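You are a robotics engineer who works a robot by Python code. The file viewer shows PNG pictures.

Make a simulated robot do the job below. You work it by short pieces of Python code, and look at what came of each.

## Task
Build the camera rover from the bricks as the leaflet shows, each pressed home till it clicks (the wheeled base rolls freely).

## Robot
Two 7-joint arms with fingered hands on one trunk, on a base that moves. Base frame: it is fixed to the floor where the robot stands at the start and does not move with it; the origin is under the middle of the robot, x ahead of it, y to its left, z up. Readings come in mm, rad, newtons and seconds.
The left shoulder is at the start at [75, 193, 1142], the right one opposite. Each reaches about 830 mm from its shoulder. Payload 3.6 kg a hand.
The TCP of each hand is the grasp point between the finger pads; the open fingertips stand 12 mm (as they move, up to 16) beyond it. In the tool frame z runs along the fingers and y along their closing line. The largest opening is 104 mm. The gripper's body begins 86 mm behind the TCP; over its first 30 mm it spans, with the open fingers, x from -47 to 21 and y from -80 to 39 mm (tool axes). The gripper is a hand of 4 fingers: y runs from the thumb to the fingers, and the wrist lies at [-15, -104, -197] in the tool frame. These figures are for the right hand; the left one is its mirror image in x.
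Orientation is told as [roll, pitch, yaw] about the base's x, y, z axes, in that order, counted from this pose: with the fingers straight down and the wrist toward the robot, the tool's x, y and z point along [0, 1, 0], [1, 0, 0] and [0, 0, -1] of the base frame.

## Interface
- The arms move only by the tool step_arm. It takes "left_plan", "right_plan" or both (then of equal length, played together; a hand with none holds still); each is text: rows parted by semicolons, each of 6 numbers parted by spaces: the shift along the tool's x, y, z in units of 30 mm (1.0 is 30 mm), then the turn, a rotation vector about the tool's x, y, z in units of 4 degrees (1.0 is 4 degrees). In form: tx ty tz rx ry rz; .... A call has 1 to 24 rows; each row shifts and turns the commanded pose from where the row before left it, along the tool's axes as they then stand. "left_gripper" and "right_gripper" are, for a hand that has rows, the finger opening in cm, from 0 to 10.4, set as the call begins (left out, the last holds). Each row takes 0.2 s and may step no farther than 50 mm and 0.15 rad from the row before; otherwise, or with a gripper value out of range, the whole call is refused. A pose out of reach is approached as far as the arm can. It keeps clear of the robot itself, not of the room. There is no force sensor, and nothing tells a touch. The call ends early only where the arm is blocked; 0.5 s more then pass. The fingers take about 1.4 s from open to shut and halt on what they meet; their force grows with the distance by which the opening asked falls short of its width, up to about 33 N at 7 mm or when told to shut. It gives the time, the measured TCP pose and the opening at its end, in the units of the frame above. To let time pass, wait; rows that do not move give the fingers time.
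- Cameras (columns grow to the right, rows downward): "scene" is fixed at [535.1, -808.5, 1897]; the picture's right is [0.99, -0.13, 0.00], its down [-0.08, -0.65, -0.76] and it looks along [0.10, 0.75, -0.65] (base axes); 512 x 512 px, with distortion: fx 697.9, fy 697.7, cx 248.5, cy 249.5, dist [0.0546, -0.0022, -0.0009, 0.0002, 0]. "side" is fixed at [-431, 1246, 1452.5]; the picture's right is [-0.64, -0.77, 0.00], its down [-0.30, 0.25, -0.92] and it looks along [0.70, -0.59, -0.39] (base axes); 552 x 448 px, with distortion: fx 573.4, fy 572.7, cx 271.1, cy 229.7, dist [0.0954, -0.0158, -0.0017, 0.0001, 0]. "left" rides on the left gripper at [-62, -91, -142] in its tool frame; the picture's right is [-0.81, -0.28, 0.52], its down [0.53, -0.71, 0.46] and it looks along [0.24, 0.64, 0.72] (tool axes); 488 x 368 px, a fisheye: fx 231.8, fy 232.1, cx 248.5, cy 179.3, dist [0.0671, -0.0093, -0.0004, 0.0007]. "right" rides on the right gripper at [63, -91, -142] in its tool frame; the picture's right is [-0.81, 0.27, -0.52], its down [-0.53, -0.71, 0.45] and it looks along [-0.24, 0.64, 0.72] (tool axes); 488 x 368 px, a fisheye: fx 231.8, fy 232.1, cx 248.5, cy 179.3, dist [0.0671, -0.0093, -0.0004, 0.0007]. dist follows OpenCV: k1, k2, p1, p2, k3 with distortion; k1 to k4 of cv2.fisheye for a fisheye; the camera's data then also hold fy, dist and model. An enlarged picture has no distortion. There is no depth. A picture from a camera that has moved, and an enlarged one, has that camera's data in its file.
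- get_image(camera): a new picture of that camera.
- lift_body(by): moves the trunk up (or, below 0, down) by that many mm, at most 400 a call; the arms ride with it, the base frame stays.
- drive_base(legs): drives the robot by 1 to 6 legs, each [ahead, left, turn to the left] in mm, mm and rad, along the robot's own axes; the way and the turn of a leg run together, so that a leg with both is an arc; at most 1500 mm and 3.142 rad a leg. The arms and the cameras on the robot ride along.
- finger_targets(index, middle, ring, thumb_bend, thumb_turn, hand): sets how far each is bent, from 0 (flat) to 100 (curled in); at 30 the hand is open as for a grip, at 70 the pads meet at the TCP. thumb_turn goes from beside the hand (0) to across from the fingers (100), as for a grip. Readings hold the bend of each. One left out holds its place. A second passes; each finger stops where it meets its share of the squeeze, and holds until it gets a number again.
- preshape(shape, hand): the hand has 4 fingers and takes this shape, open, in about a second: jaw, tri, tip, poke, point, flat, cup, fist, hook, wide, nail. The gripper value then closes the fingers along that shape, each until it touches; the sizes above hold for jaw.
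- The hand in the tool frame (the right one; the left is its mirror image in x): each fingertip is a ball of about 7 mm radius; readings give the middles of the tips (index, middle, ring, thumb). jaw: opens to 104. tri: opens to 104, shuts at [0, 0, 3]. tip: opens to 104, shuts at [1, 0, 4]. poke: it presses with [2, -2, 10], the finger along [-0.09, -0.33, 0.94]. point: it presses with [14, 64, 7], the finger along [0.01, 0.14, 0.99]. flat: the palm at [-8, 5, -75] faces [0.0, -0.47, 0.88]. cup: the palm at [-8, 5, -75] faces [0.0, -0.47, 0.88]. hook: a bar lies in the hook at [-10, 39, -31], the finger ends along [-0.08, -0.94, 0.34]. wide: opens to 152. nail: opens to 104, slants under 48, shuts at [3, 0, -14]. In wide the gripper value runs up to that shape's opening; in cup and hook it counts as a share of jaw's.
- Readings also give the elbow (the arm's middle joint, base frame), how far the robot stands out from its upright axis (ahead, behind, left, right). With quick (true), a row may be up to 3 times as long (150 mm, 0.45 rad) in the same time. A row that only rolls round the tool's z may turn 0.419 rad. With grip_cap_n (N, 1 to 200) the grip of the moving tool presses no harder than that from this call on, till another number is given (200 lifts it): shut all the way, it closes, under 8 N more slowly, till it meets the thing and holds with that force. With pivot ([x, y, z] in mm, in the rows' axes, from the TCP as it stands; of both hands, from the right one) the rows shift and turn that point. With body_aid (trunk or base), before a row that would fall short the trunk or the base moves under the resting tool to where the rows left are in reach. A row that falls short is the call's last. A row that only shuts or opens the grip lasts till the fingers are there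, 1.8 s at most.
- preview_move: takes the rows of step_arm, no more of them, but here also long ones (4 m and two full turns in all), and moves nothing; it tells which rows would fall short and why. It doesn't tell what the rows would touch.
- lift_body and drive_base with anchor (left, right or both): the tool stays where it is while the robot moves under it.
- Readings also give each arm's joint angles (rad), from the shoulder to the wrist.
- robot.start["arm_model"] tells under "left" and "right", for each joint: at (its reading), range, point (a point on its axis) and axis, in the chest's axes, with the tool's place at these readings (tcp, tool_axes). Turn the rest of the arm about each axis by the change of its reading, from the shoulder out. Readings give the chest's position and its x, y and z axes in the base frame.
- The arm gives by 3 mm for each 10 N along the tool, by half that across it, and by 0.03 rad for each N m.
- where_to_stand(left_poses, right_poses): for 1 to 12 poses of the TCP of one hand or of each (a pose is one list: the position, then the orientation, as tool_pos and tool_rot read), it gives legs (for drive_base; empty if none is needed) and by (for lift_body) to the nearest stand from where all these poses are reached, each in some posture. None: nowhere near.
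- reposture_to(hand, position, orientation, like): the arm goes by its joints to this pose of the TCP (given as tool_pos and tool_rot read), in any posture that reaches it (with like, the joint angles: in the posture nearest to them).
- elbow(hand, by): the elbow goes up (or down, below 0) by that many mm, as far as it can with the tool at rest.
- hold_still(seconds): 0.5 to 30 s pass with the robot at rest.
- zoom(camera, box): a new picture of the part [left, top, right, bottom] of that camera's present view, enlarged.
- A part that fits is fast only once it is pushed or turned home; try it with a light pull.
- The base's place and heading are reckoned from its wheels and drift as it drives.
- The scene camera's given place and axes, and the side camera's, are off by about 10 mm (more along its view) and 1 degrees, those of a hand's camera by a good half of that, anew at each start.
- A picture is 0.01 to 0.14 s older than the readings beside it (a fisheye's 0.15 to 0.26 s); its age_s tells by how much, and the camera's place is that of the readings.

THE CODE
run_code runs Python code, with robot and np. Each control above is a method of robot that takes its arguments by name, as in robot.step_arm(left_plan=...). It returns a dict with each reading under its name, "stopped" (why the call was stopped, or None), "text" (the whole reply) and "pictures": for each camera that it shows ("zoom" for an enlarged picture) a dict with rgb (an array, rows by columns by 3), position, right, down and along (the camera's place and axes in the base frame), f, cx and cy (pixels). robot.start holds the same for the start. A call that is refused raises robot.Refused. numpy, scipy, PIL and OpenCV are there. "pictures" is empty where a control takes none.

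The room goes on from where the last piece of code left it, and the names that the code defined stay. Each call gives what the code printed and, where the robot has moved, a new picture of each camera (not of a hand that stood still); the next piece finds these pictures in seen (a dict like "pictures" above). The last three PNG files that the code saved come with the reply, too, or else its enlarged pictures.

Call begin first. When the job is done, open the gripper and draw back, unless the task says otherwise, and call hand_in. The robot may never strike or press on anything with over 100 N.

Request:
begin()

```text
The code runs in /workdir/runs/start0.
time_s: 0.0
left_tool_pos: [338.4, 451.1, 1101.6]
left_tool_rot: [0.0, -0.001, 0.001]
left_opening: 103.8
left_shape: jaw
left_bend: [30.0, 30.0, 30.0, 30.0, 97.0]
left_fingertips: [[-5.4, 58.2, 3.3], [11.2, 59.3, 3.4], [28.1, 59.9, -0.7], [-0.4, -59.1, 2.0]]
left_joint angles: [0.23, 1.239, 1.201, 2.089, 1.515, -1.868, 0.215]
left_elbow: [62.2, 496.3, 1066.4]
right_tool_pos: [428.1, -283.0, 1118.1]
right_tool_rot: [0.002, 0.0, -0.001]
right_opening: 103.7
right_shape: jaw
right_bend: [30.0, 30.0, 30.0, 30.0, 97.0]
right_fingertips: [[6.4, 58.3, 4.2], [-11.7, 59.0, 4.3], [-27.8, 59.2, -0.3], [0.1, -59.4, 1.8]]
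right_joint angles: [2.056, 1.323, -0.85, 2.218, -1.665, 1.705, -2.307]
right_elbow: [171.9, -488.9, 1156.5]
trunk travel left (down, up): [-375.0, 161.0]
robot x, y, heading: [4.7, -0.6, -0.001]
stands out: [503.0, 266.0, 565.0, 562.0]
chest position: [57.1, -0.8, 1151.3]
chest axes: [[0.8653, 0.0, -0.5013], [0.0, 1.0, 0.0], [0.5013, 0.0, 0.8653]]
at 0 s; pictures: scene, right, left, side
```

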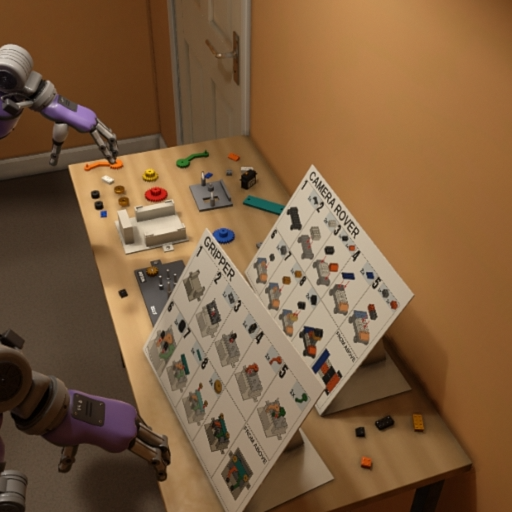

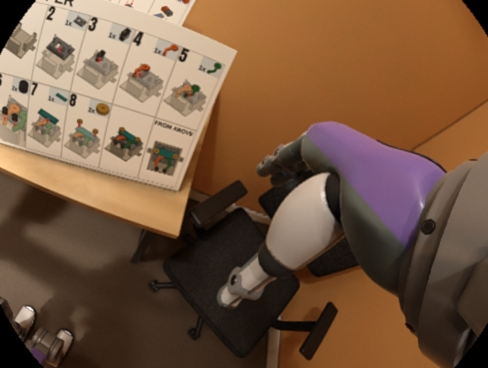

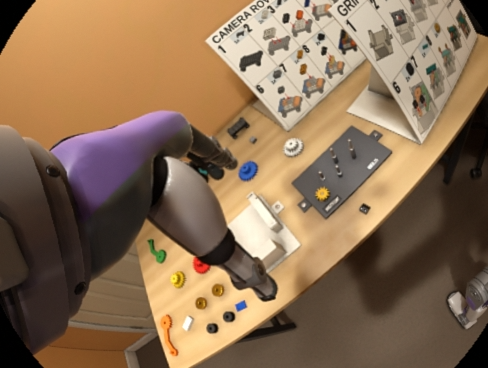

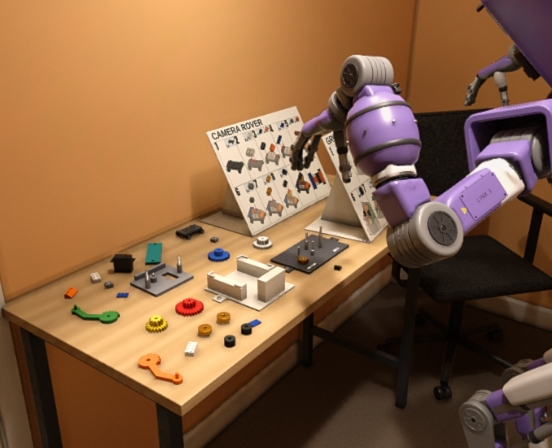

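```python
from PIL import Image
import cv2
print(robot.start.keys())
def save(p,name):
    Image.fromarray(p['rgb'] if isinstance(p,dict) else p).save(name)
r=robot.zoom(camera='scene',box=[240,160,420,420])
z=r['pictures']['zoom']; print(z['rgb'].shape, {k:v for k,v in z.items() if k!='rgb'})
save(z,'a.png')
r=robot.zoom(camera='side',box=[200,100,340,240])
save(r['pictures']['zoom'],'b.png')
print(r['text'])
print(robot.start['arm_model'])
```

```text
dict_keys(['stopped', 'text', 'time_s', 'left_tool_pos', 'left_tool_rot', 'left_opening', 'left_shape', 'left_bend', 'left_fingertips', 'left_joint angles', 'left_elbow', 'right_tool_pos', 'right_tool_rot', 'right_opening', 'right_shape', 'right_bend', 'right_fingertips', 'right_joint angles', 'right_elbow', 'trunk travel left (down, up)', 'robot x, y, heading', 'stands out', 'chest position', 'chest axes', 'pictures', 'arm_model'])
(512, 512, 3) {'position': array([ 535.1, -808.5, 1897. ]), 'right': array([ 0.9916, -0.1291,  0.    ]), 'down': array([-0.0843, -0.6474, -0.7575]), 'along': array([ 0.0978,  0.7512, -0.6528]), 'f': 1376.7, 'cx': 95.7, 'cy': 176.3, 'age_s': 0.037}
3.22 times; it has an f, cx and cy of its own
{'left': {'at': [0.22969, 1.23953, 1.20148, 2.08846, 1.51512, -1.8675, 0.21537], 'range': [[-1.15192, 2.96706], [-0.40143, 2.56563], [-2.56563, 2.56563], [0.03491, 2.51327], [-2.86234, 2.86234], [-2.00713, 2.00713], [-3.00197, 3.00197]], 'point': [[20.0, 124.6, 0.0], [20.0, 192.6, 0.0], [26.9, 281.1, -29.6], [47.5, 496.5, -71.4], [60.2, 506.0, 24.0], [78.7, 466.0, 214.8], [129.4, 465.9, 193.4]], 'axis': [[0.0, -1.0, 0.0], [0.9738, 0.0, 0.2276], [-0.074, -0.9456, 0.3167], [0.9858, -0.1174, -0.1201], [-0.0944, 0.2044, -0.9743], [-0.0839, -0.9768, -0.1968], [-0.9211, 0.0006, 0.3893]], 'slides': [False, False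, False, False, False, False, False], 'tcp': [268.0, 450.8, 96.5], 'tool_axes': [[0.0007, 1.0, 0.0], [0.8653, -0.0006, 0.5013], [0.5013, -0.0003, -0.8653]]}, 'right': {'at': [2.05652, 1.32209, -0.84928, 2.21919, -1.6647, 1.70571, -2.3082], 'range': [[-1.15192, 2.96706], [-0.40143, 2.56563], [-2.56563, 2.56563], [0.03491, 2.51327], [-2.86234, 2.86234], [-2.00713, 2.00713], [-3.00197, 3.00197]], 'point': [[20.0, -124.6, 0.0], [20.0, -192.6, 0.0], [40.4, -283.3, 10.8], [97.7, -489.6, 62.8], [121.2, -441.4, 143.2], [147.7, -297.9, 273.8], [198.4, -297.9, 252.4]], 'axis': [[0.0, -1.0, 0.0], [0.4668, 0.0, -0.8844], [0.2176, -0.9692, 0.1149], [-0.9167, -0.1626, 0.3651], [0.1358, 0.7325, 0.667], [-0.2882, 0.6734, -0.6808], [0.921, 0.0004, -0.3895]], 'slides': [False, False, False, False, False, False, False], 'tcp': [337.0, -282.8, 155.5], 'tool_axes': [[0.0001, 1.0, 0.0014], [0.8654, -0.0008, 0.5012], [0.5012, 0.0012, -0.8654]]}}
at 0 s; pictures: a.png, b.png
```

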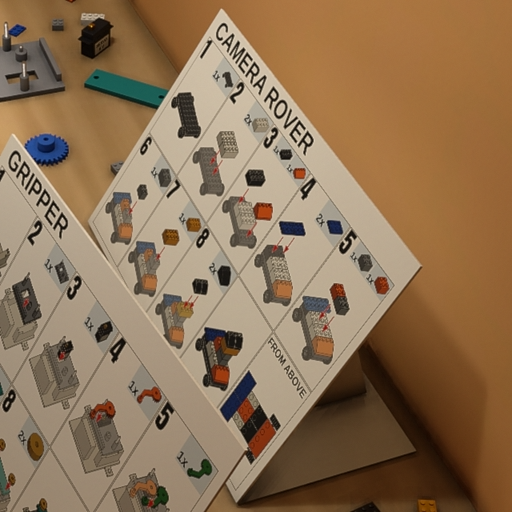

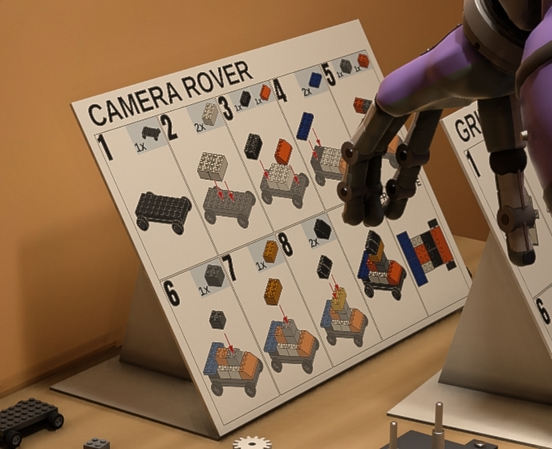

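```python
def zm(cam,box,name=None,scale=1):
    z=robot.zoom(camera=cam,box=[int(b) for b in box])['pictures']['zoom']
    if name:
        im=Image.fromarray(z['rgb'])
        if scale!=1: im=im.resize((int(im.width*scale),int(im.height*scale)),Image.LANCZOS)
        im.save(name)
    return z
z1=zm('scene',[280,165,365,250],'a.png',2)
z2=zm('scene',[300,225,395,320],'b.png',2)
z3=zm('scene',[250,240,340,330],'c.png',2)
```

```text
at 0 s; pictures: a.png, b.png, c.png
```

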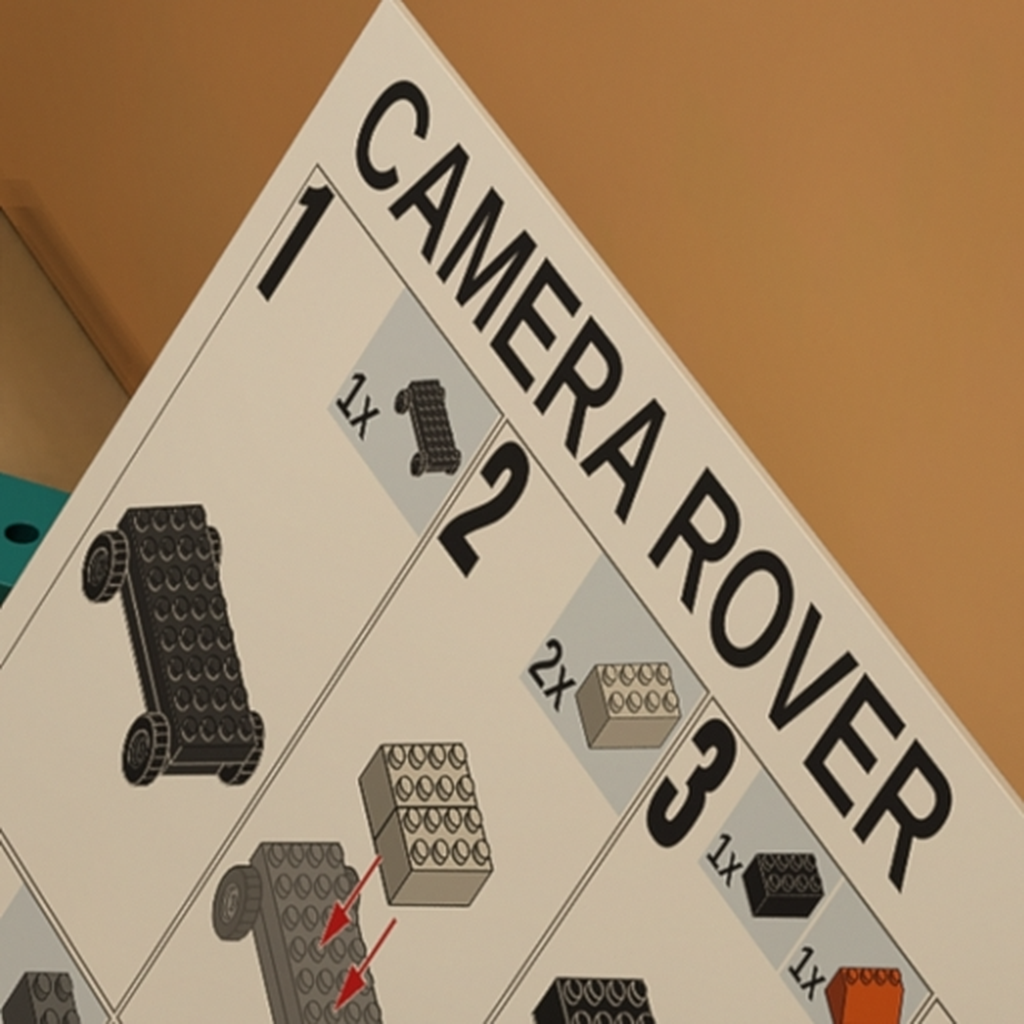

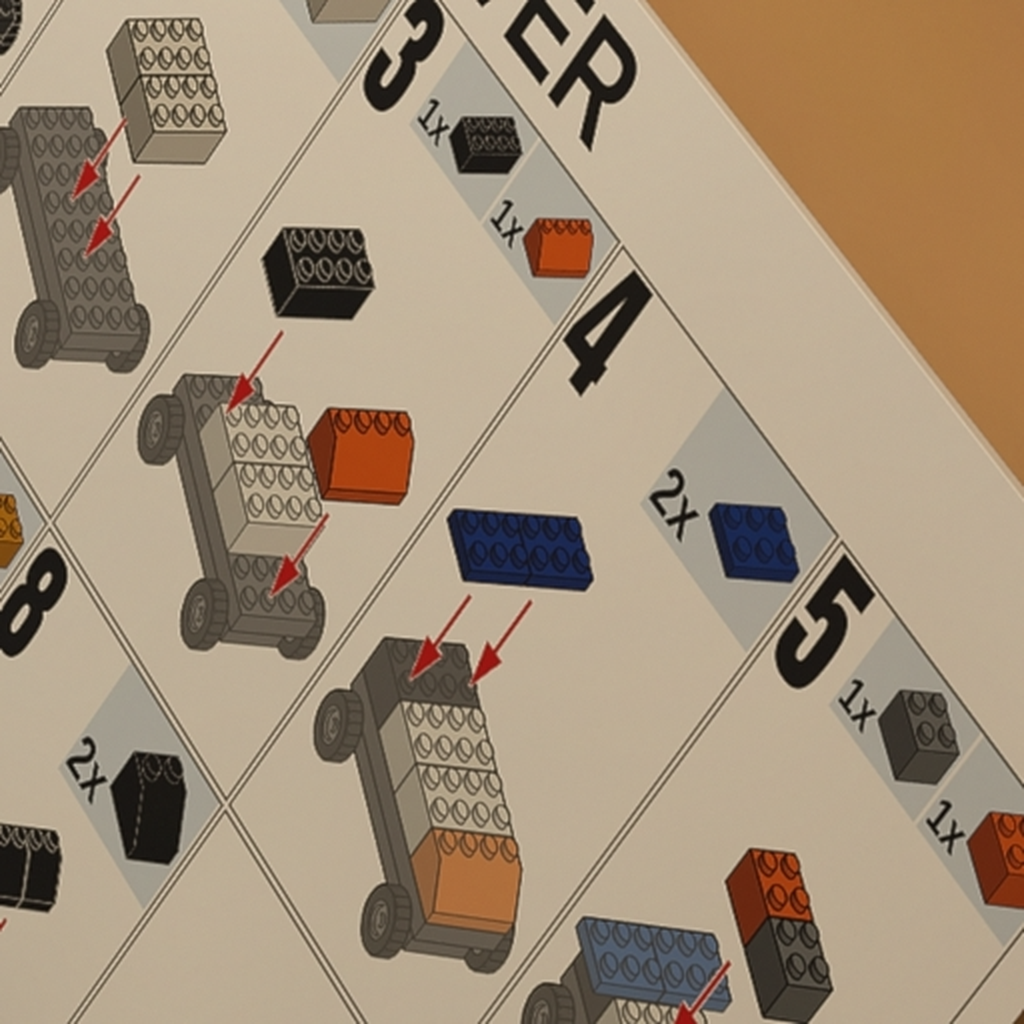

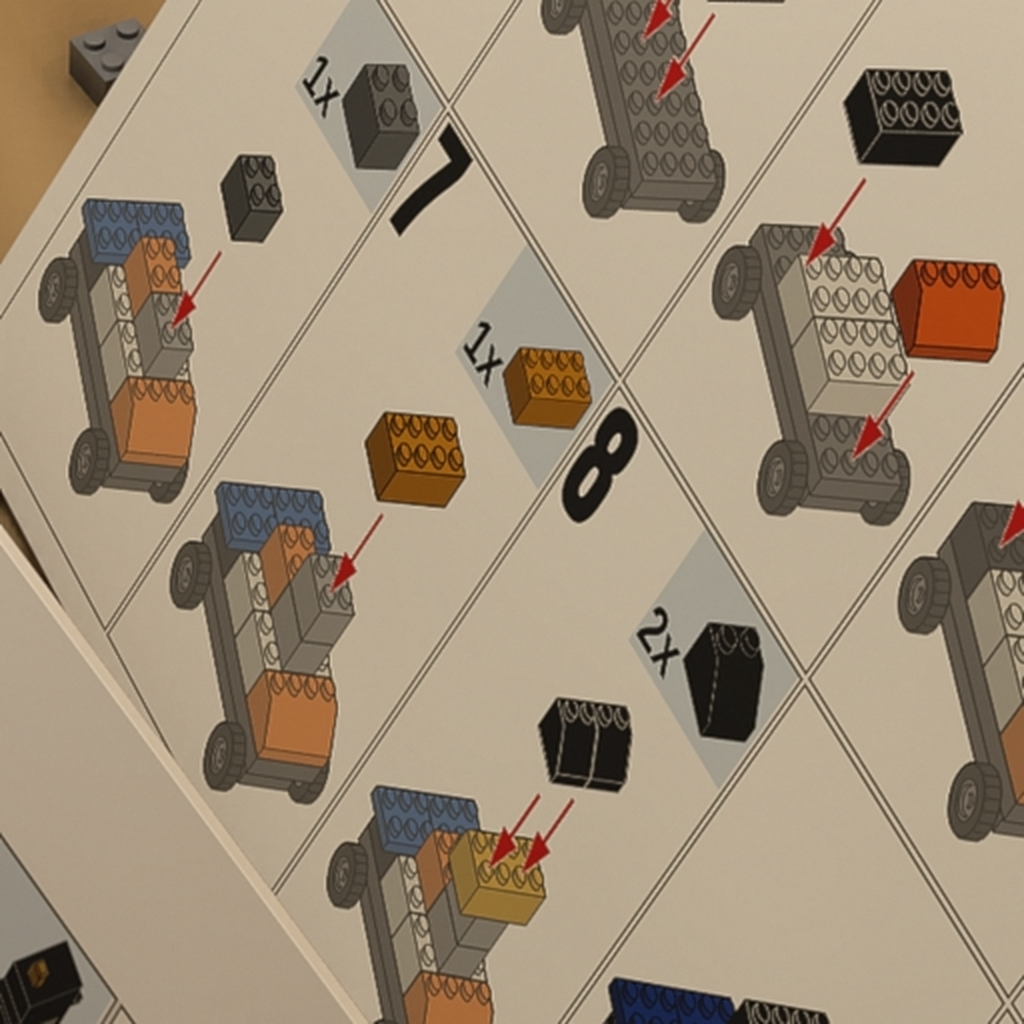

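```python
z1=zm('scene',[330,270,410,350],'a.png',2)
z2=zm('scene',[272,300,352,380],'b.png',2)
z3=zm('scene',[295,335,375,415],'c.png',2)
```

```text
at 0 s; pictures: a.png, b.png, c.png
```

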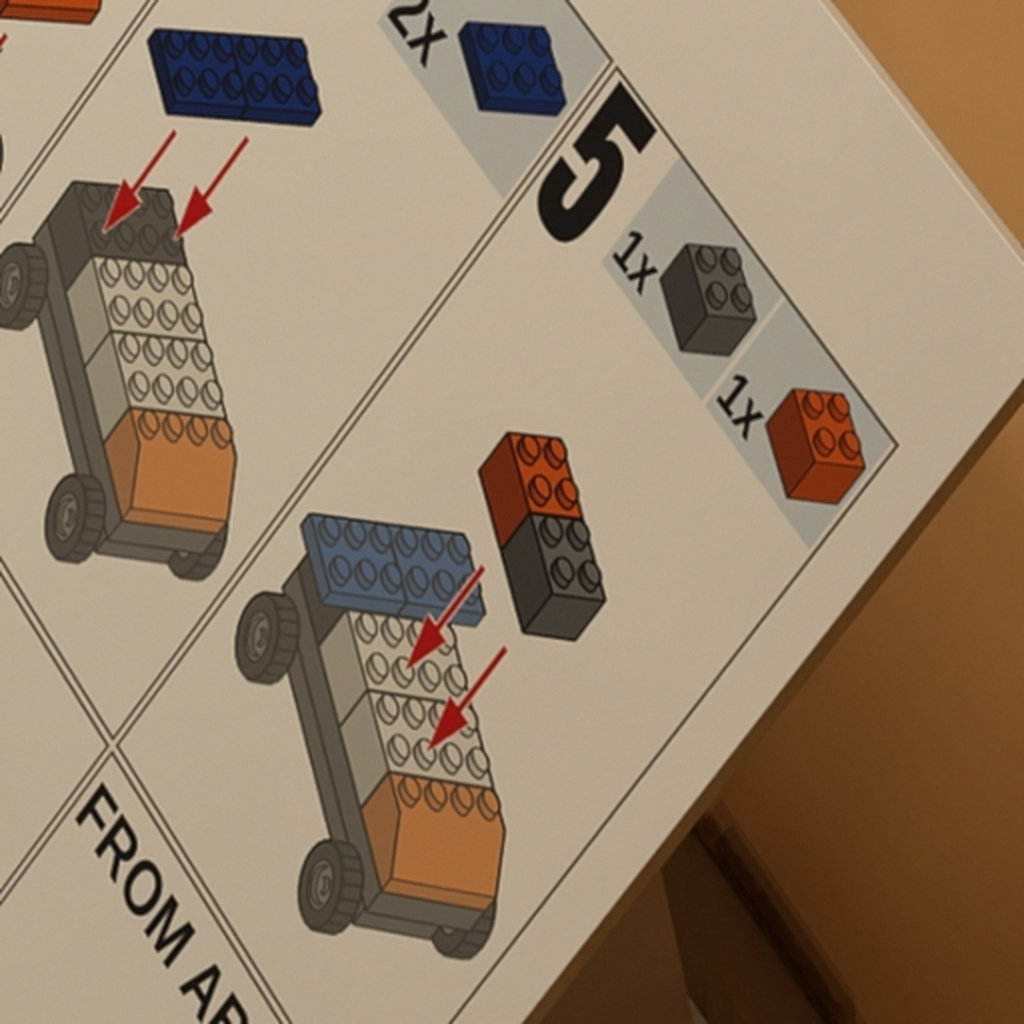

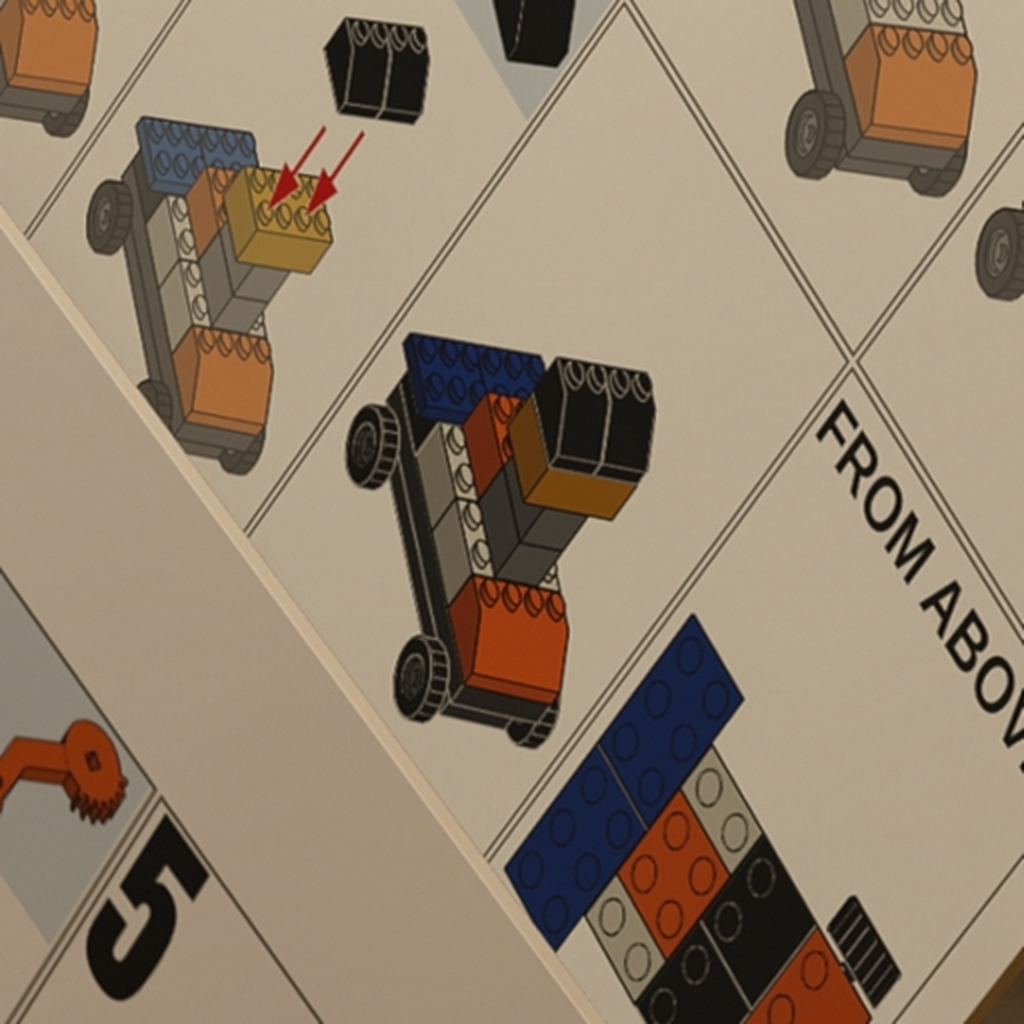

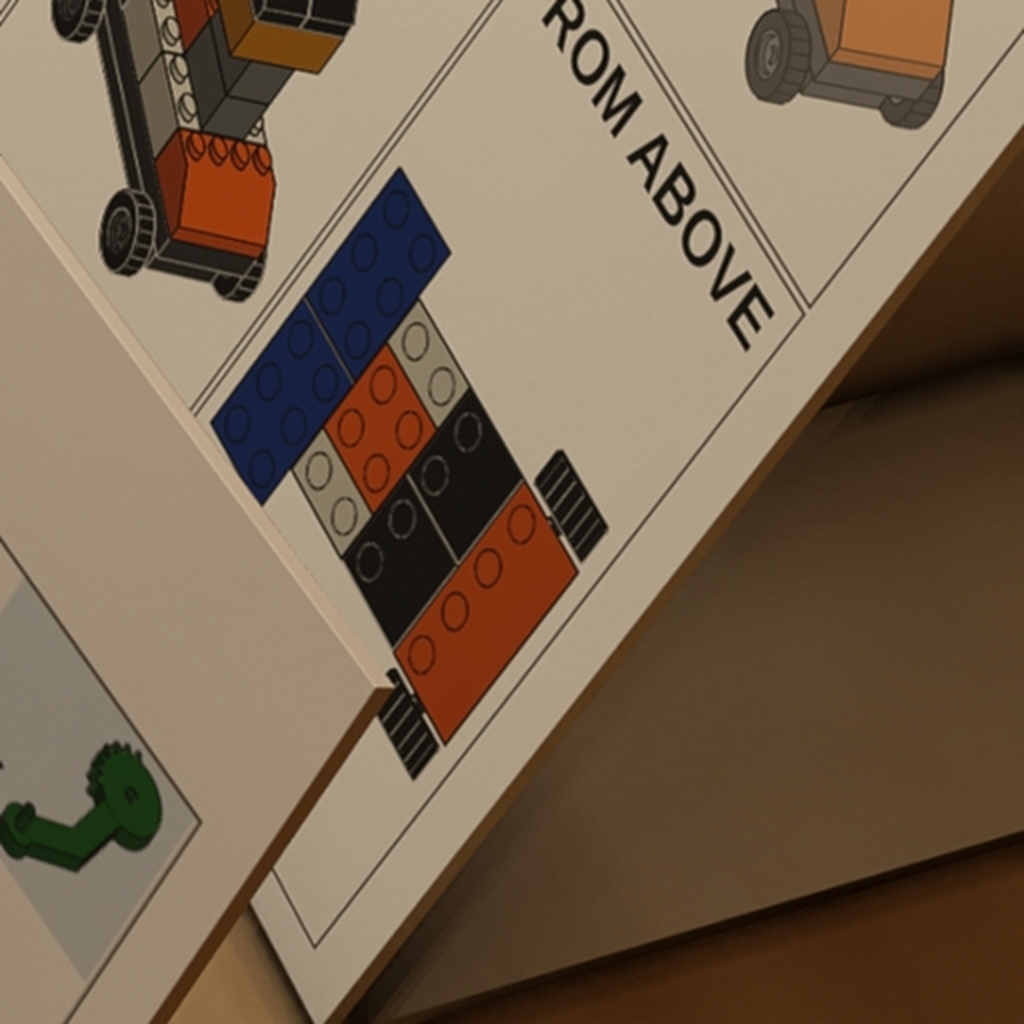

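```python
z1=zm('scene',[60,125,190,255],'a.png',2)
z2=zm('scene',[165,125,295,255],'b.png',2)
z3=zm('scene',[335,380,455,500],'c.png',2)
```

```text
at 0 s; pictures: a.png, b.png, c.png
```

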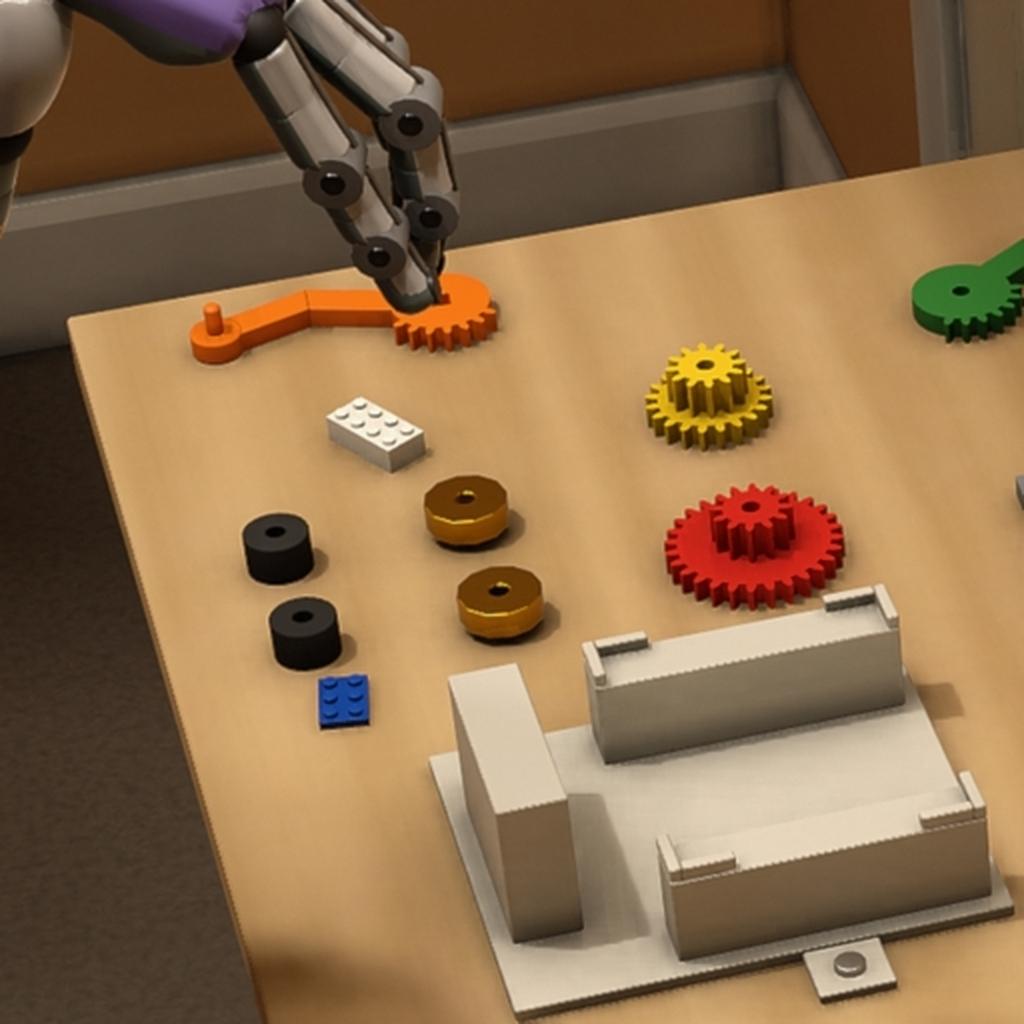

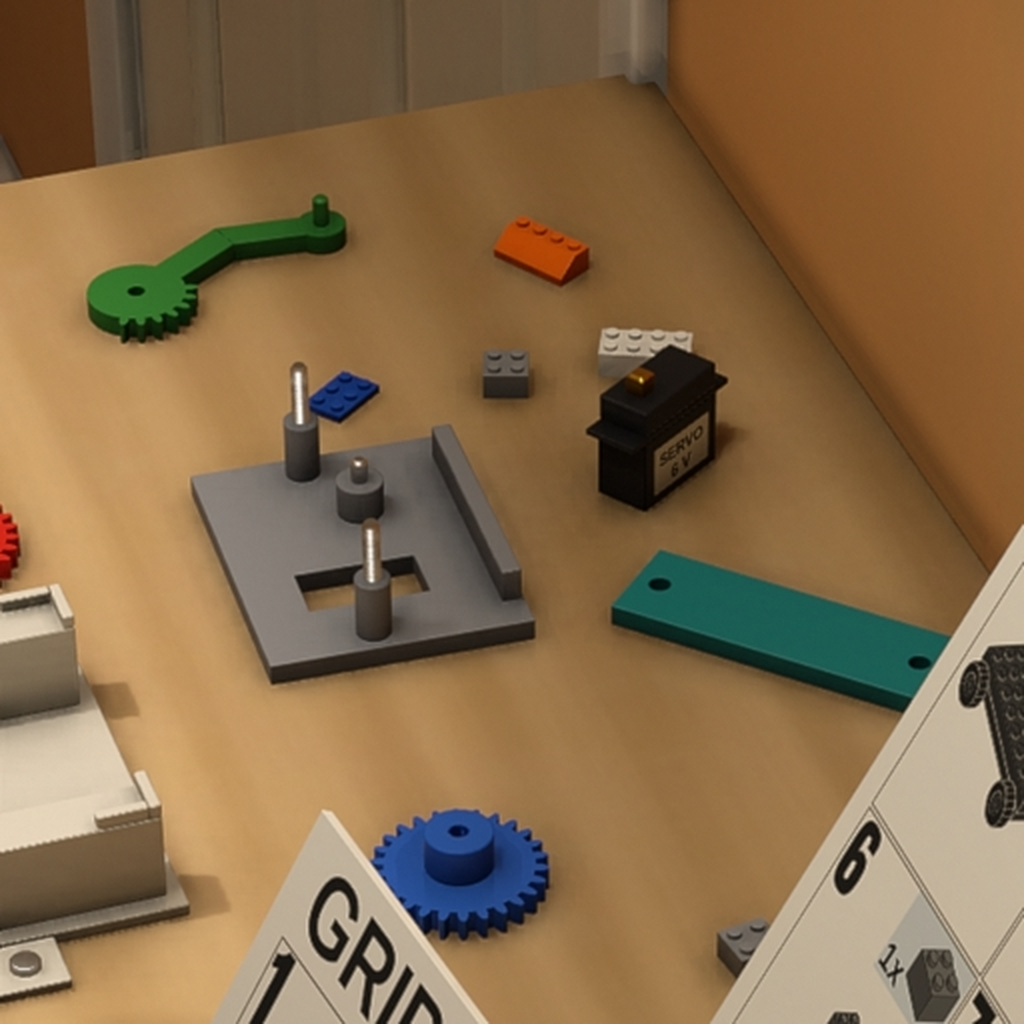

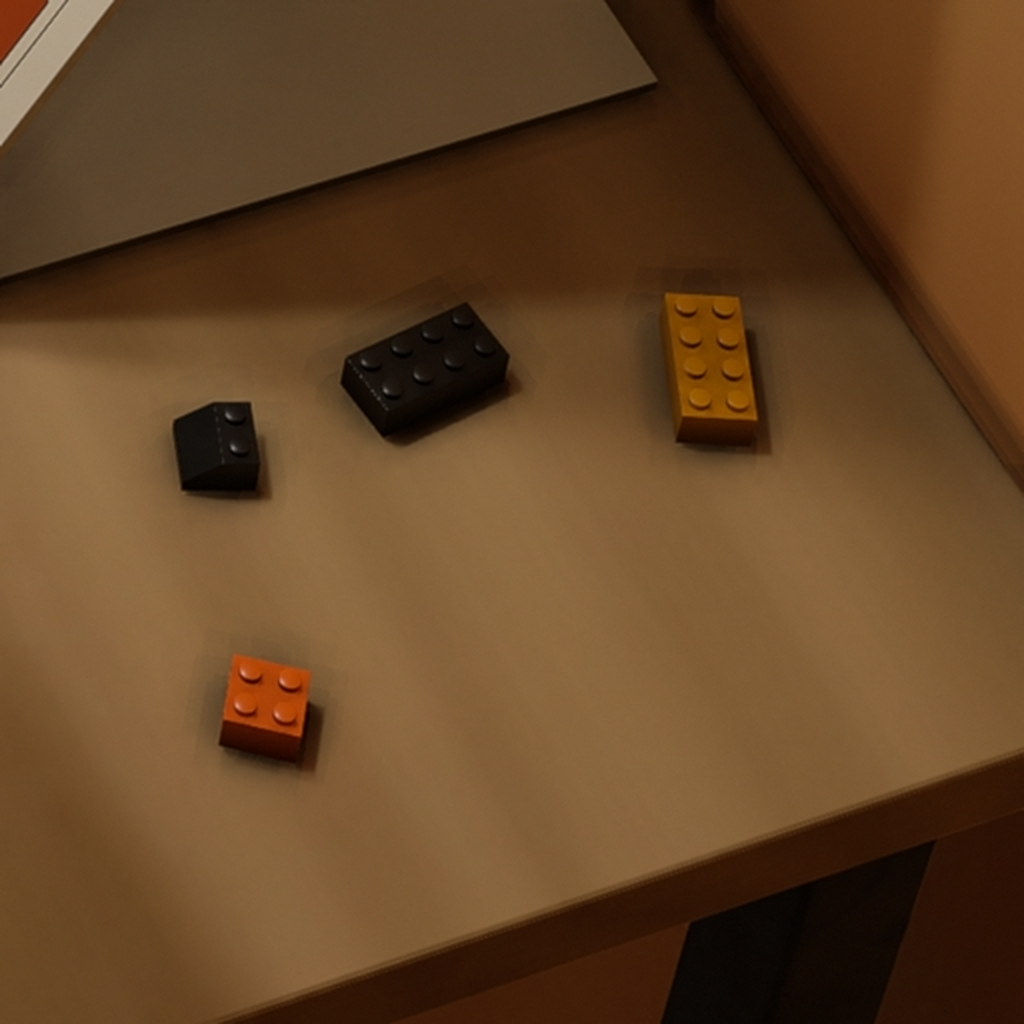

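```python
z1=zm('side',[50,210,230,356],'a.png',2)
z2=zm('side',[130,280,280,402],'b.png',2)
z3=zm('side',[170,190,380,360],'c.png',2)
```

```text
at 0 s; pictures: a.png, b.png, c.png
```

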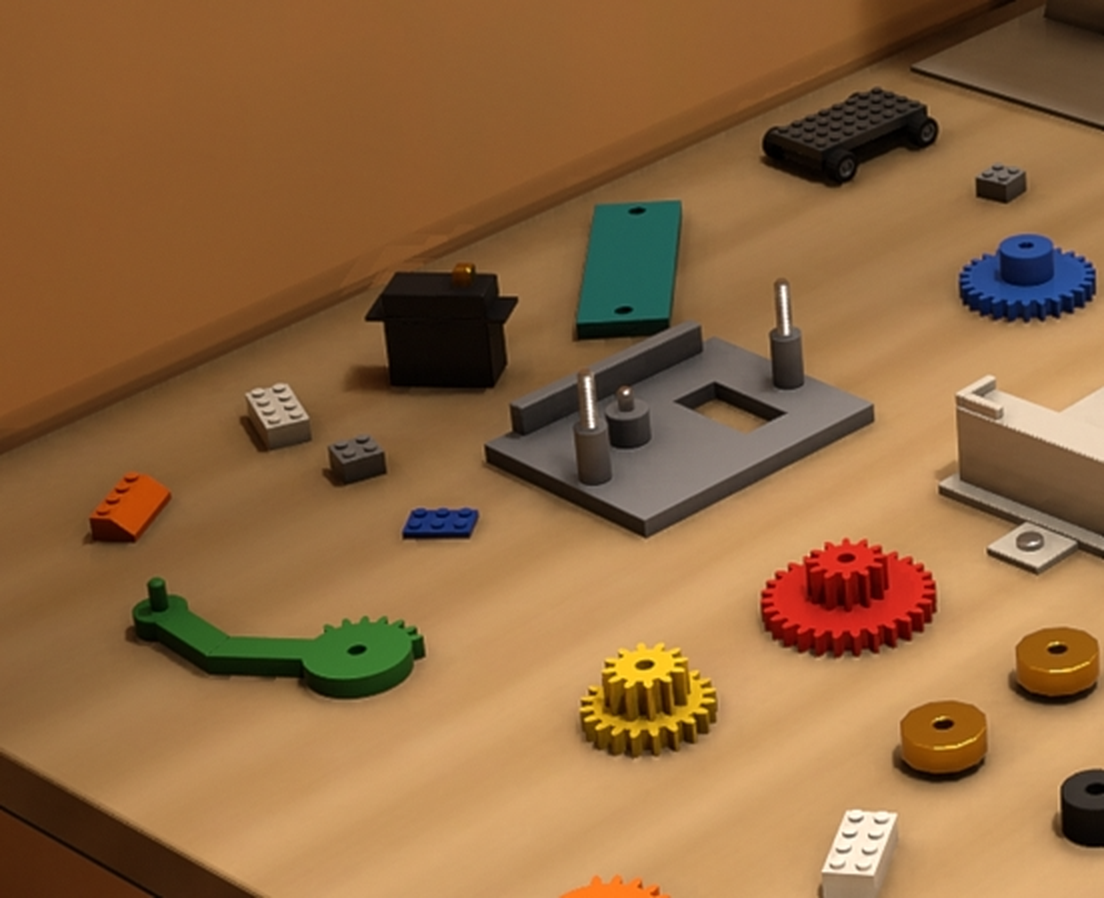

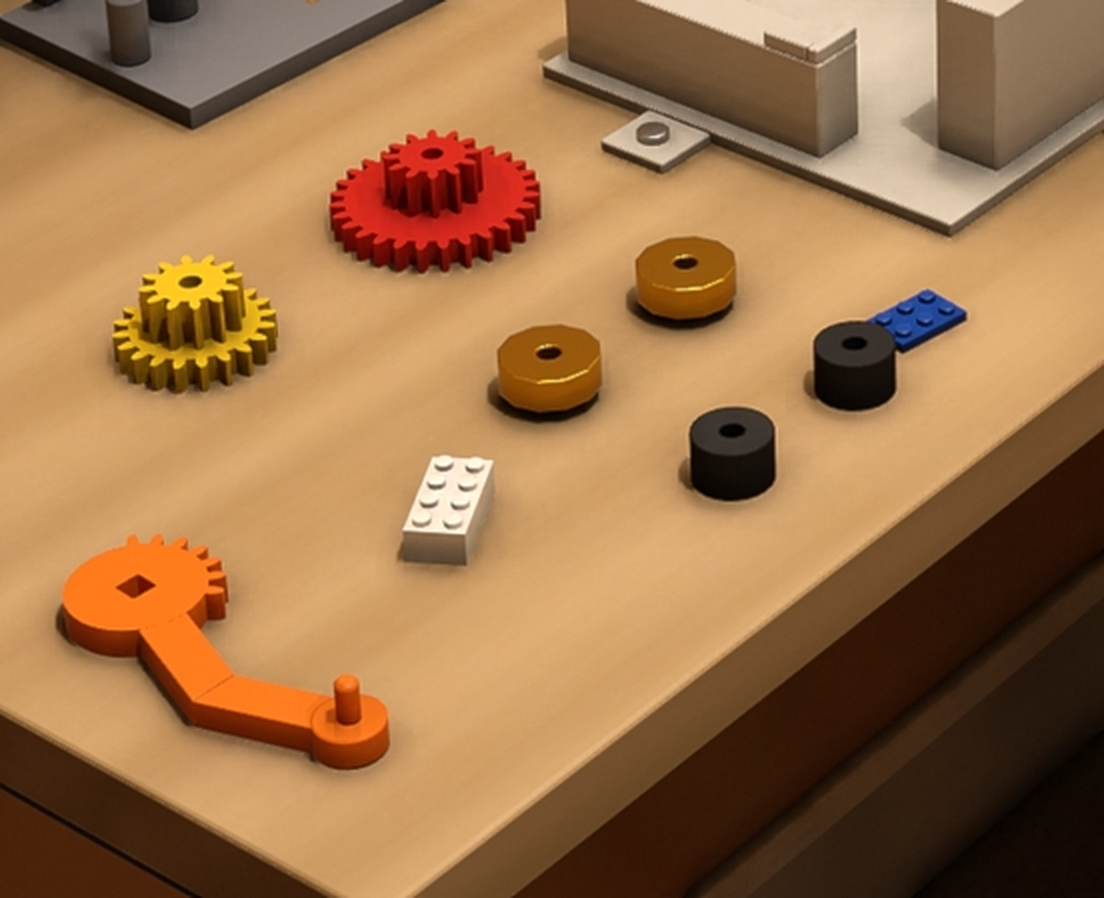

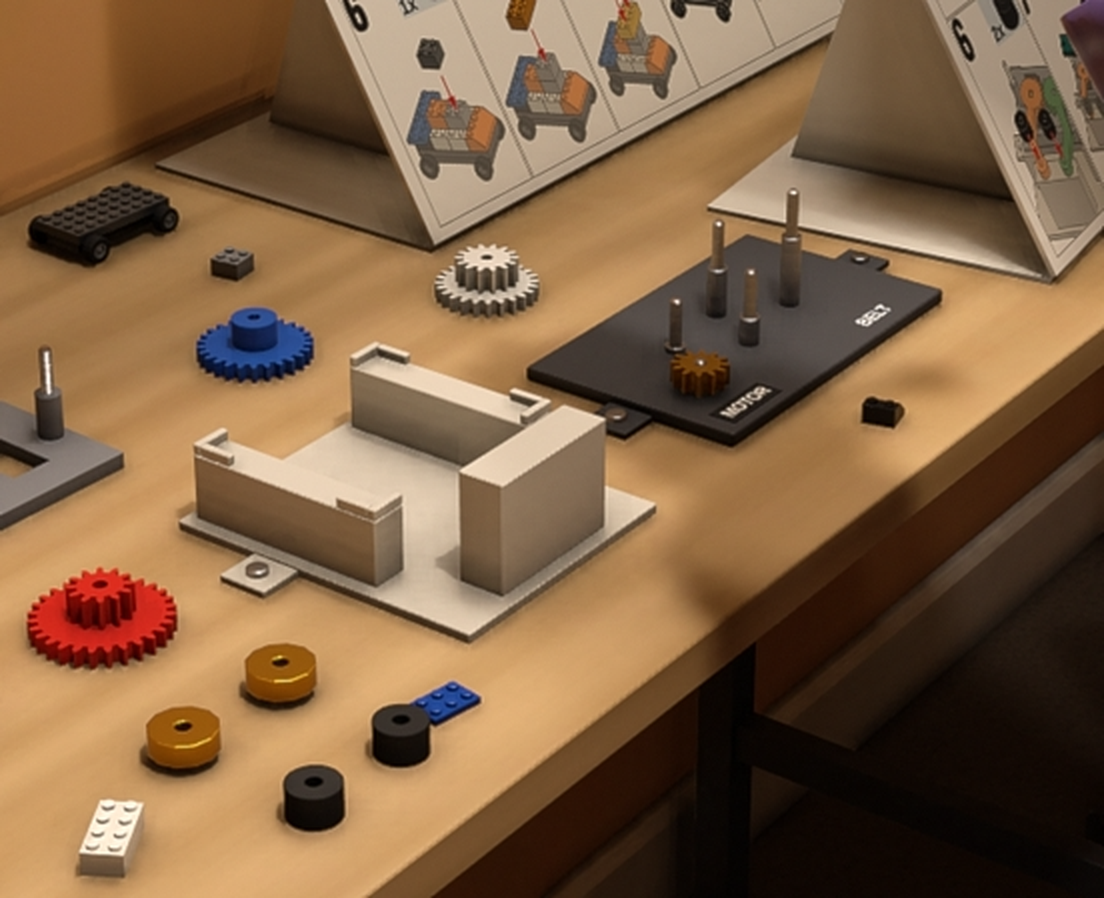

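```python
import time
np.set_printoptions(precision=2,suppress=True,linewidth=150)
def ray(z,u,v,scale=1):
    # pinhole (zoom) pictures; u,v in saved picture px at given scale
    u=(u+0.5)/scale-0.5; v=(v+0.5)/scale-0.5
    d=np.array(z['along'])+np.array(z['right'])*(u-z['cx'])/z['f']+np.array(z['down'])*(v-z['cy'])/z['f']
    return np.array(z['position'],float),d/np.linalg.norm(d)
def tri(rays):
    A=np.zeros((3,3));b=np.zeros(3)
    for p,d in rays:
        M=np.eye(3)-np.outer(d,d);A+=M;b+=M@p
    x=np.linalg.solve(A,b)
    return x,[np.linalg.norm((np.eye(3)-np.outer(d,d))@(x-p)) for p,d in rays]
def onz(r,z):
    p,d=r; return p+d*(z-p[2])/d[2]
sA=zm('scene',[60,125,190,255]); sB=zm('scene',[165,125,295,255]); sC=zm('scene',[335,380,455,500])
dA=zm('side',[50,210,230,356]); dB=zm('side',[130,280,280,402]); dC=zm('side',[170,190,380,360])
for z in (sA,dA): print({k:v for k,v in z.items() if k!='rgb'})
pts={'white1':((sA,376,422),(dB,449,492)),'blue1':((sA,344,697),(dB,918,317)),'oslope':((sB,552,234),(dA,116,495)),
'white2':((sB,646,340),(dA,277,403)),'grey1':((sB,506,362),(dA,356,449)),'blue2':((sB,344,393),(dA,441,519)),
'yellowgear':((sA,705,365),(dA,645,664)),'bluegear':((sB,457,831),(dA,1026,245)),'orangepin':((sA,212,305),(dB,347,680)),'greenpin':((sB,320,198),(dA,156,581)),'whitecorner':((sA,521,1012),None)}
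for k,(a,b) in pts.items():
    if b is None: continue
    print(k,*tri([ray(*a,2),ray(*b,2)]))
print(robot.start['pictures']['left'].keys())
```

```text
{'position': array([ 535.1, -808.5, 1897. ]), 'right': array([ 0.99, -0.13,  0.  ]), 'down': array([-0.08, -0.65, -0.76]), 'along': array([ 0.1 ,  0.75, -0.65]), 'f': 2753.4, 'cx': 741.5, 'cy': 490.1, 'age_s': 0.037}
{'position': array([-431. , 1246. , 1452.5]), 'right': array([-0.64, -0.77,  0.  ]), 'down': array([-0.3 ,  0.25, -0.92]), 'along': array([ 0.7 , -0.59, -0.39]), 'f': 1768.4, 'cx': 675.4, 'cy': 60.7, 'age_s': 0.026}
white1 [362.41 772.98 818.54] [np.float64(2.5894074948398824), np.float64(2.589407494839749)]
blue1 [354.99 625.22 814.34] [np.float64(2.470651048987936), np.float64(2.47065104898792)]
oslope [717.58 859.94 814.23] [np.float64(7.740447609766542), np.float64(7.740447609766837)]
white2 [742.47 785.93 816.46] [np.float64(8.206844175400956), np.float64(8.20684417540111)]
grey1 [692.11 778.42 815.71] [np.float64(7.340659326753068), np.float64(7.340659326753284)]
blue2 [634.77 773.98 809.95] [np.float64(6.609840052677235), np.float64(6.6098400526772)]
yellowgear [475.99 780.58 828.91] [np.float64(4.663598342435489), np.float64(4.663598342435666)]
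bluegear [648.16 503.48 832.16] [np.float64(7.789931569844118), np.float64(7.789931569843957)]
orangepin [304.92 839.09 826.24] [np.float64(1.4967263959159294), np.float64(1.4967263959158028)]
greenpin [635.56 878.72 823.31] [np.float64(6.863845686962755), np.float64(6.863845686962934)]
dict_keys(['position', 'right', 'down', 'along', 'f', 'cx', 'cy', 'fy', 'dist', 'model', 'age_s', 'rgb'])
at 0 s; pictures: 019_zoom.png, 020_zoom.png, 021_zoom.png
```

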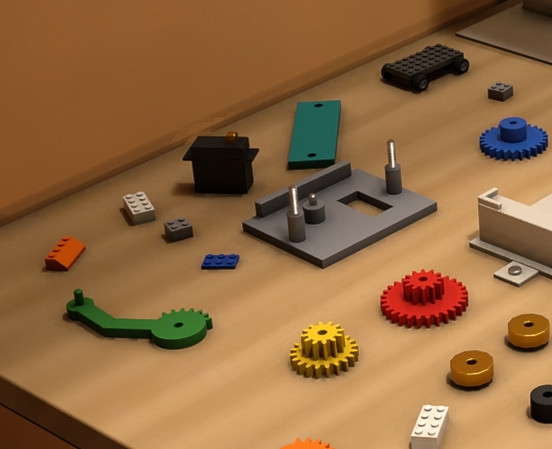

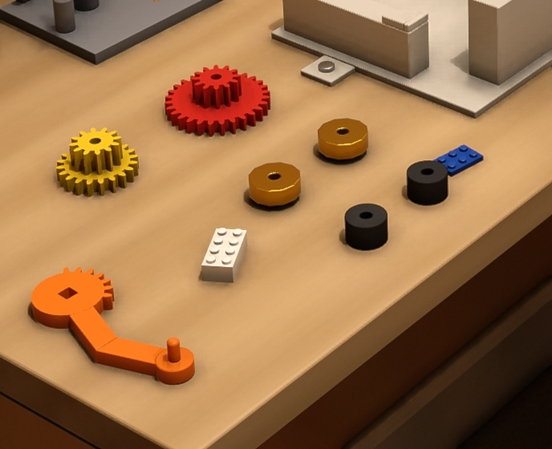

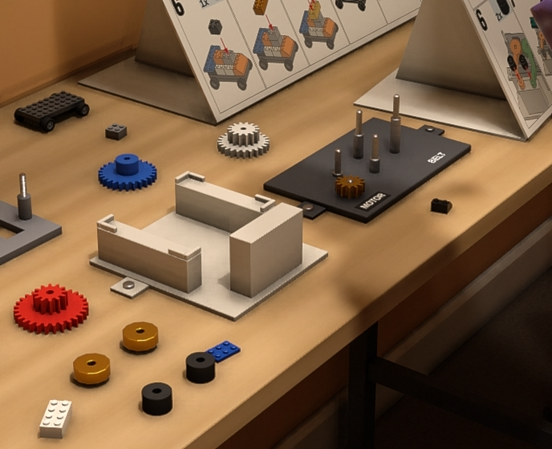

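```python
def rayraw(p,u,v):
    K=np.array([[p['f'],0,p['cx']],[0,p['fy'],p['cy']],[0,0,1.]])
    pt=np.array([[[u,v]]],float)
    if 'fish' in str(p['model']):
        n=cv2.fisheye.undistortPoints(pt,K,np.array(p['dist'],float))[0,0]
    else: n=cv2.undistortPoints(pt,K,np.array(p['dist'],float))[0,0]
    d=np.array(p['along'])+np.array(p['right'])*n[0]+np.array(p['down'])*n[1]
    return np.array(p['position'],float),d/np.linalg.norm(d)
S0=robot.start['pictures']['scene'];D0=robot.start['pictures']['side']
T=807
for k,(u,v) in {'bslope1':(215,440),'black':(425,355),'yellow':(710,355),'orange':(266,690)}.items(): print(k,onz(ray(sC,u,v,2),T+10))
print('yellow corners',[onz(ray(sC,u,v,2),T+10) for u,v in [(665,294),(739,297),(757,420),(680,417)]])
for k,(u,v) in {'base':(103,205),'grey2':(232,256),'bslope2':(882,405),'whitegear':(487,257)}.items(): print(k,onz(ray(dC,u,v,2),T+12))
for k,(u,v) in {'roverBL':(433,250),'roverfoot':(157,166),'gripBL':(1055,280),'gripfoot':(708,208),'jig1':(469,640),'jig2':(655,512),'jig3':(180,527),'belt1':(735,445),'belt2':(941,300),'belt3':(528,377)}.items(): print(k,onz(ray(dC,u,v,2),T))
for k,(u,v) in {'c1':(69,165),'c2':(247,135),'c3':(472,463),'roverBR':(323,415),'roverfootR':(412,389),'gripfootR':(333,478),'bslope2':(123,293),'edge':(166,510)}.items(): print(k,onz(rayraw(S0,u,v),T))
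print('rover top left',tri([rayraw(S0,312,165),rayraw(D0,207,131)]))
print('rover top right',tri([rayraw(S0,413,296),rayraw(D0,296,106)]))
print('grip top left',tri([rayraw(S0,206,229),rayraw(D0,321,138)]))
```

```text
bslope1 [832.04 -92.6  817.  ]
black [882.17 -77.42 817.  ]
yellow [942.93 -85.34 817.  ]
orange [ 827.42 -152.77  817.  ]
yellow corners [array([938.15, -68.79, 817.  ]), array([953.83, -71.62, 817.  ]), array([ 947.73, -102.61,  817.  ]), array([931.71, -99.76, 817.  ])]
base [851.26 465.9  819.  ]
grey2 [752.07 451.52 819.  ]
bslope2 [419.88 318.61 819.  ]
whitegear [666.85 352.21 819.  ]
roverBL [712.87 351.27 807.  ]
roverfoot [903.31 397.69 807.  ]
gripBL [477.41 130.38 807.  ]
gripfoot [660.82 202.41 807.  ]
jig1 [397.34 582.35 807.  ]
jig2 [428.   452.46 807.  ]
jig3 [551.12 619.61 807.  ]
belt1 [451.21 381.92 807.  ]
belt2 [498.42 193.18 807.  ]
belt3 [565.95 409.47 807.  ]
c1 [251.77 865.3  807.  ]
c2 [760.79 959.34 807.  ]
c3 [1012.66 -173.58  807.  ]
roverBR [775.33 -42.88 807.  ]
roverfootR [958.55  -5.19 807.  ]
gripfootR [ 764.94 -172.5   807.  ]
bslope2 [402.03 334.59 807.  ]
edge [ 476.92 -194.    807.  ]
rover top left (array([ 831.52,  397.85, 1080.35]), [np.float64(10.724176215439158), np.float64(10.724176215439343)])
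rover top right (array([ 923.3 ,   -8.66, 1080.99]), [np.float64(12.061552871702597), np.float64(12.061552871702544)])
grip top left (array([ 592.48,  208.87, 1080.31]), [np.float64(8.102956650856694), np.float64(8.1029566508569)])
at 0 s; pictures: none, as the robot has not moved
```

```python
src=r'''
import numpy as np, cv2, time
from PIL import Image, ImageDraw
from scipy.spatial.transform import Rotation as Rot
from scipy.optimize import least_squares
R0=np.array([[0,1,0],[1,0,0],[0,0,-1.]]).T
def rpy2R(r): return Rot.from_euler('xyz',r).as_matrix()@R0
def R2rpy(R): return Rot.from_matrix(R@R0.T).as_euler('xyz')
def Rz(a): return Rot.from_euler('z',a).as_matrix()
def Rx(a): return Rot.from_euler('x',a).as_matrix()
def Ry(a): return Rot.from_euler('y',a).as_matrix()
ST={}
def upd(r):
    for k,v in r.items():
        if k not in('pictures','text'): ST[k]=v
    ST['last']=r
    if r.get('stopped'): print('STOPPED:',r['stopped'])
    return r
def pose(h): return np.array(ST[h+'_tool_pos'],float),rpy2R(ST[h+'_tool_rot'])
def mkrows(p0,Ra,p1,Rb,step=40,rstep=0.13,nmin=1):
    rv=Rot.from_matrix(Ra.T@Rb).as_rotvec()
    n=int(max(nmin,np.ceil(np.linalg.norm(p1-p0)/step),np.ceil(np.linalg.norm(rv)/rstep)))
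    rows=[];R=Ra.copy();dR=Rot.from_rotvec(rv/n).as_matrix()
    for i in range(n):
        rows.append(np.r_[R.T@(p1-p0)/n/30,np.degrees(rv/n)/4]);R=R@dR
    return rows
def fmt(rows): return '; '.join(' '.join('%.5f'%x for x in r) for r in rows)
def play(h,rows,grip=None,**kw):
    for i in range(0,len(rows),24):
        a={h+'_plan':fmt(rows[i:i+24])}
        if grip is not None and i==0: a[h+'_gripper']=grip/10
        r=upd(robot.step_arm(**a,**kw))
        if r['stopped']: break
    return r
def goto(h,p,R=None,grip=None,step=40,rstep=0.13,nmin=1,**kw):
    p0,Ra=pose(h)
    if R is None:R=Ra
    return play(h,mkrows(p0,Ra,np.array(p,float),R,step,rstep,nmin),grip,**kw)
def rel(h,d,dR=None,grip=None,step=40,nmin=1,**kw):
    p0,Ra=pose(h)
    return goto(h,p0+np.array(d,float),Ra if dR is None else dR@Ra,grip,step,nmin=nmin,**kw)
def prev(h,p,R):
    p0,Ra=pose(h)
    return robot.preview_move(**{h+'_plan':fmt(mkrows(p0,Ra,np.array(p,float),R,60,0.2))})['text']
def show(h):
    print(h,np.array(ST[h+'_tool_pos']),np.round(ST[h+'_tool_rot'],3).tolist(),'open',ST[h+'_opening'],'elbow',ST[h+'_elbow'],'q',ST[h+'_joint angles'])
def base(): print('base',ST['robot x, y, heading'],'chest',ST['chest position'],'travel',ST['trunk travel left (down, up)'],'out',ST['stands out'])
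'''
open('lib1.py','w').write(src); exec(src)
upd(robot.start)
z=zm('right',[100,120,380,368],'a.png',2)
z=zm('side',[300,0,552,448],'b.png',2)
Rr=robot.start['pictures']['right']
for k,(u,v,zz) in {'tablecorner':(179,236,807),'seat1':(163,266,480),'seat2':(243,355,480),'seat3':(298,288,480),'seat4':(238,208,480),'arm1':(195,215,680),'arm2':(243,186,680),'arm3':(305,357,680),'arm4':(333,306,680),'caster1':(154,287,30),'caster2':(192,335,30),'gripBR':(179,190,807),'foot':(65,338,50),'wall':(268,365,0)}.items(): print(k,onz(rayraw(Rr,u,v),zz))
print(tri([rayraw(Rr,237,51),rayraw(S0,325,390)]))
```

```text
tablecorner [ 506.63 -275.59  807.  ]
seat1 [ 508.91 -313.31  480.  ]
seat2 [ 332.6  -692.68  480.  ]
seat3 [ 659.83 -869.61  480.  ]
seat4 [ 861.72 -482.89  480.  ]
arm1 [ 631.3  -304.74  680.  ]
arm2 [ 812.47 -403.91  680.  ]
arm3 [ 371.3  -788.42  680.  ]
arm4 [ 566.9  -881.17  680.  ]
caster1 [ 490.02 -373.13   30.  ]
caster2 [ 345.7  -648.27   30.  ]
gripBR [ 599.3  -228.72  807.  ]
foot [  75.89 -108.78   50.  ]
wall [  309.04 -1172.4      0.  ]
(array([ 730.83, -179.68, 1075.5 ]), [np.float64(7.620273604677918), np.float64(7.620273604678128)])
at 0 s; pictures: a.png, b.png
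```

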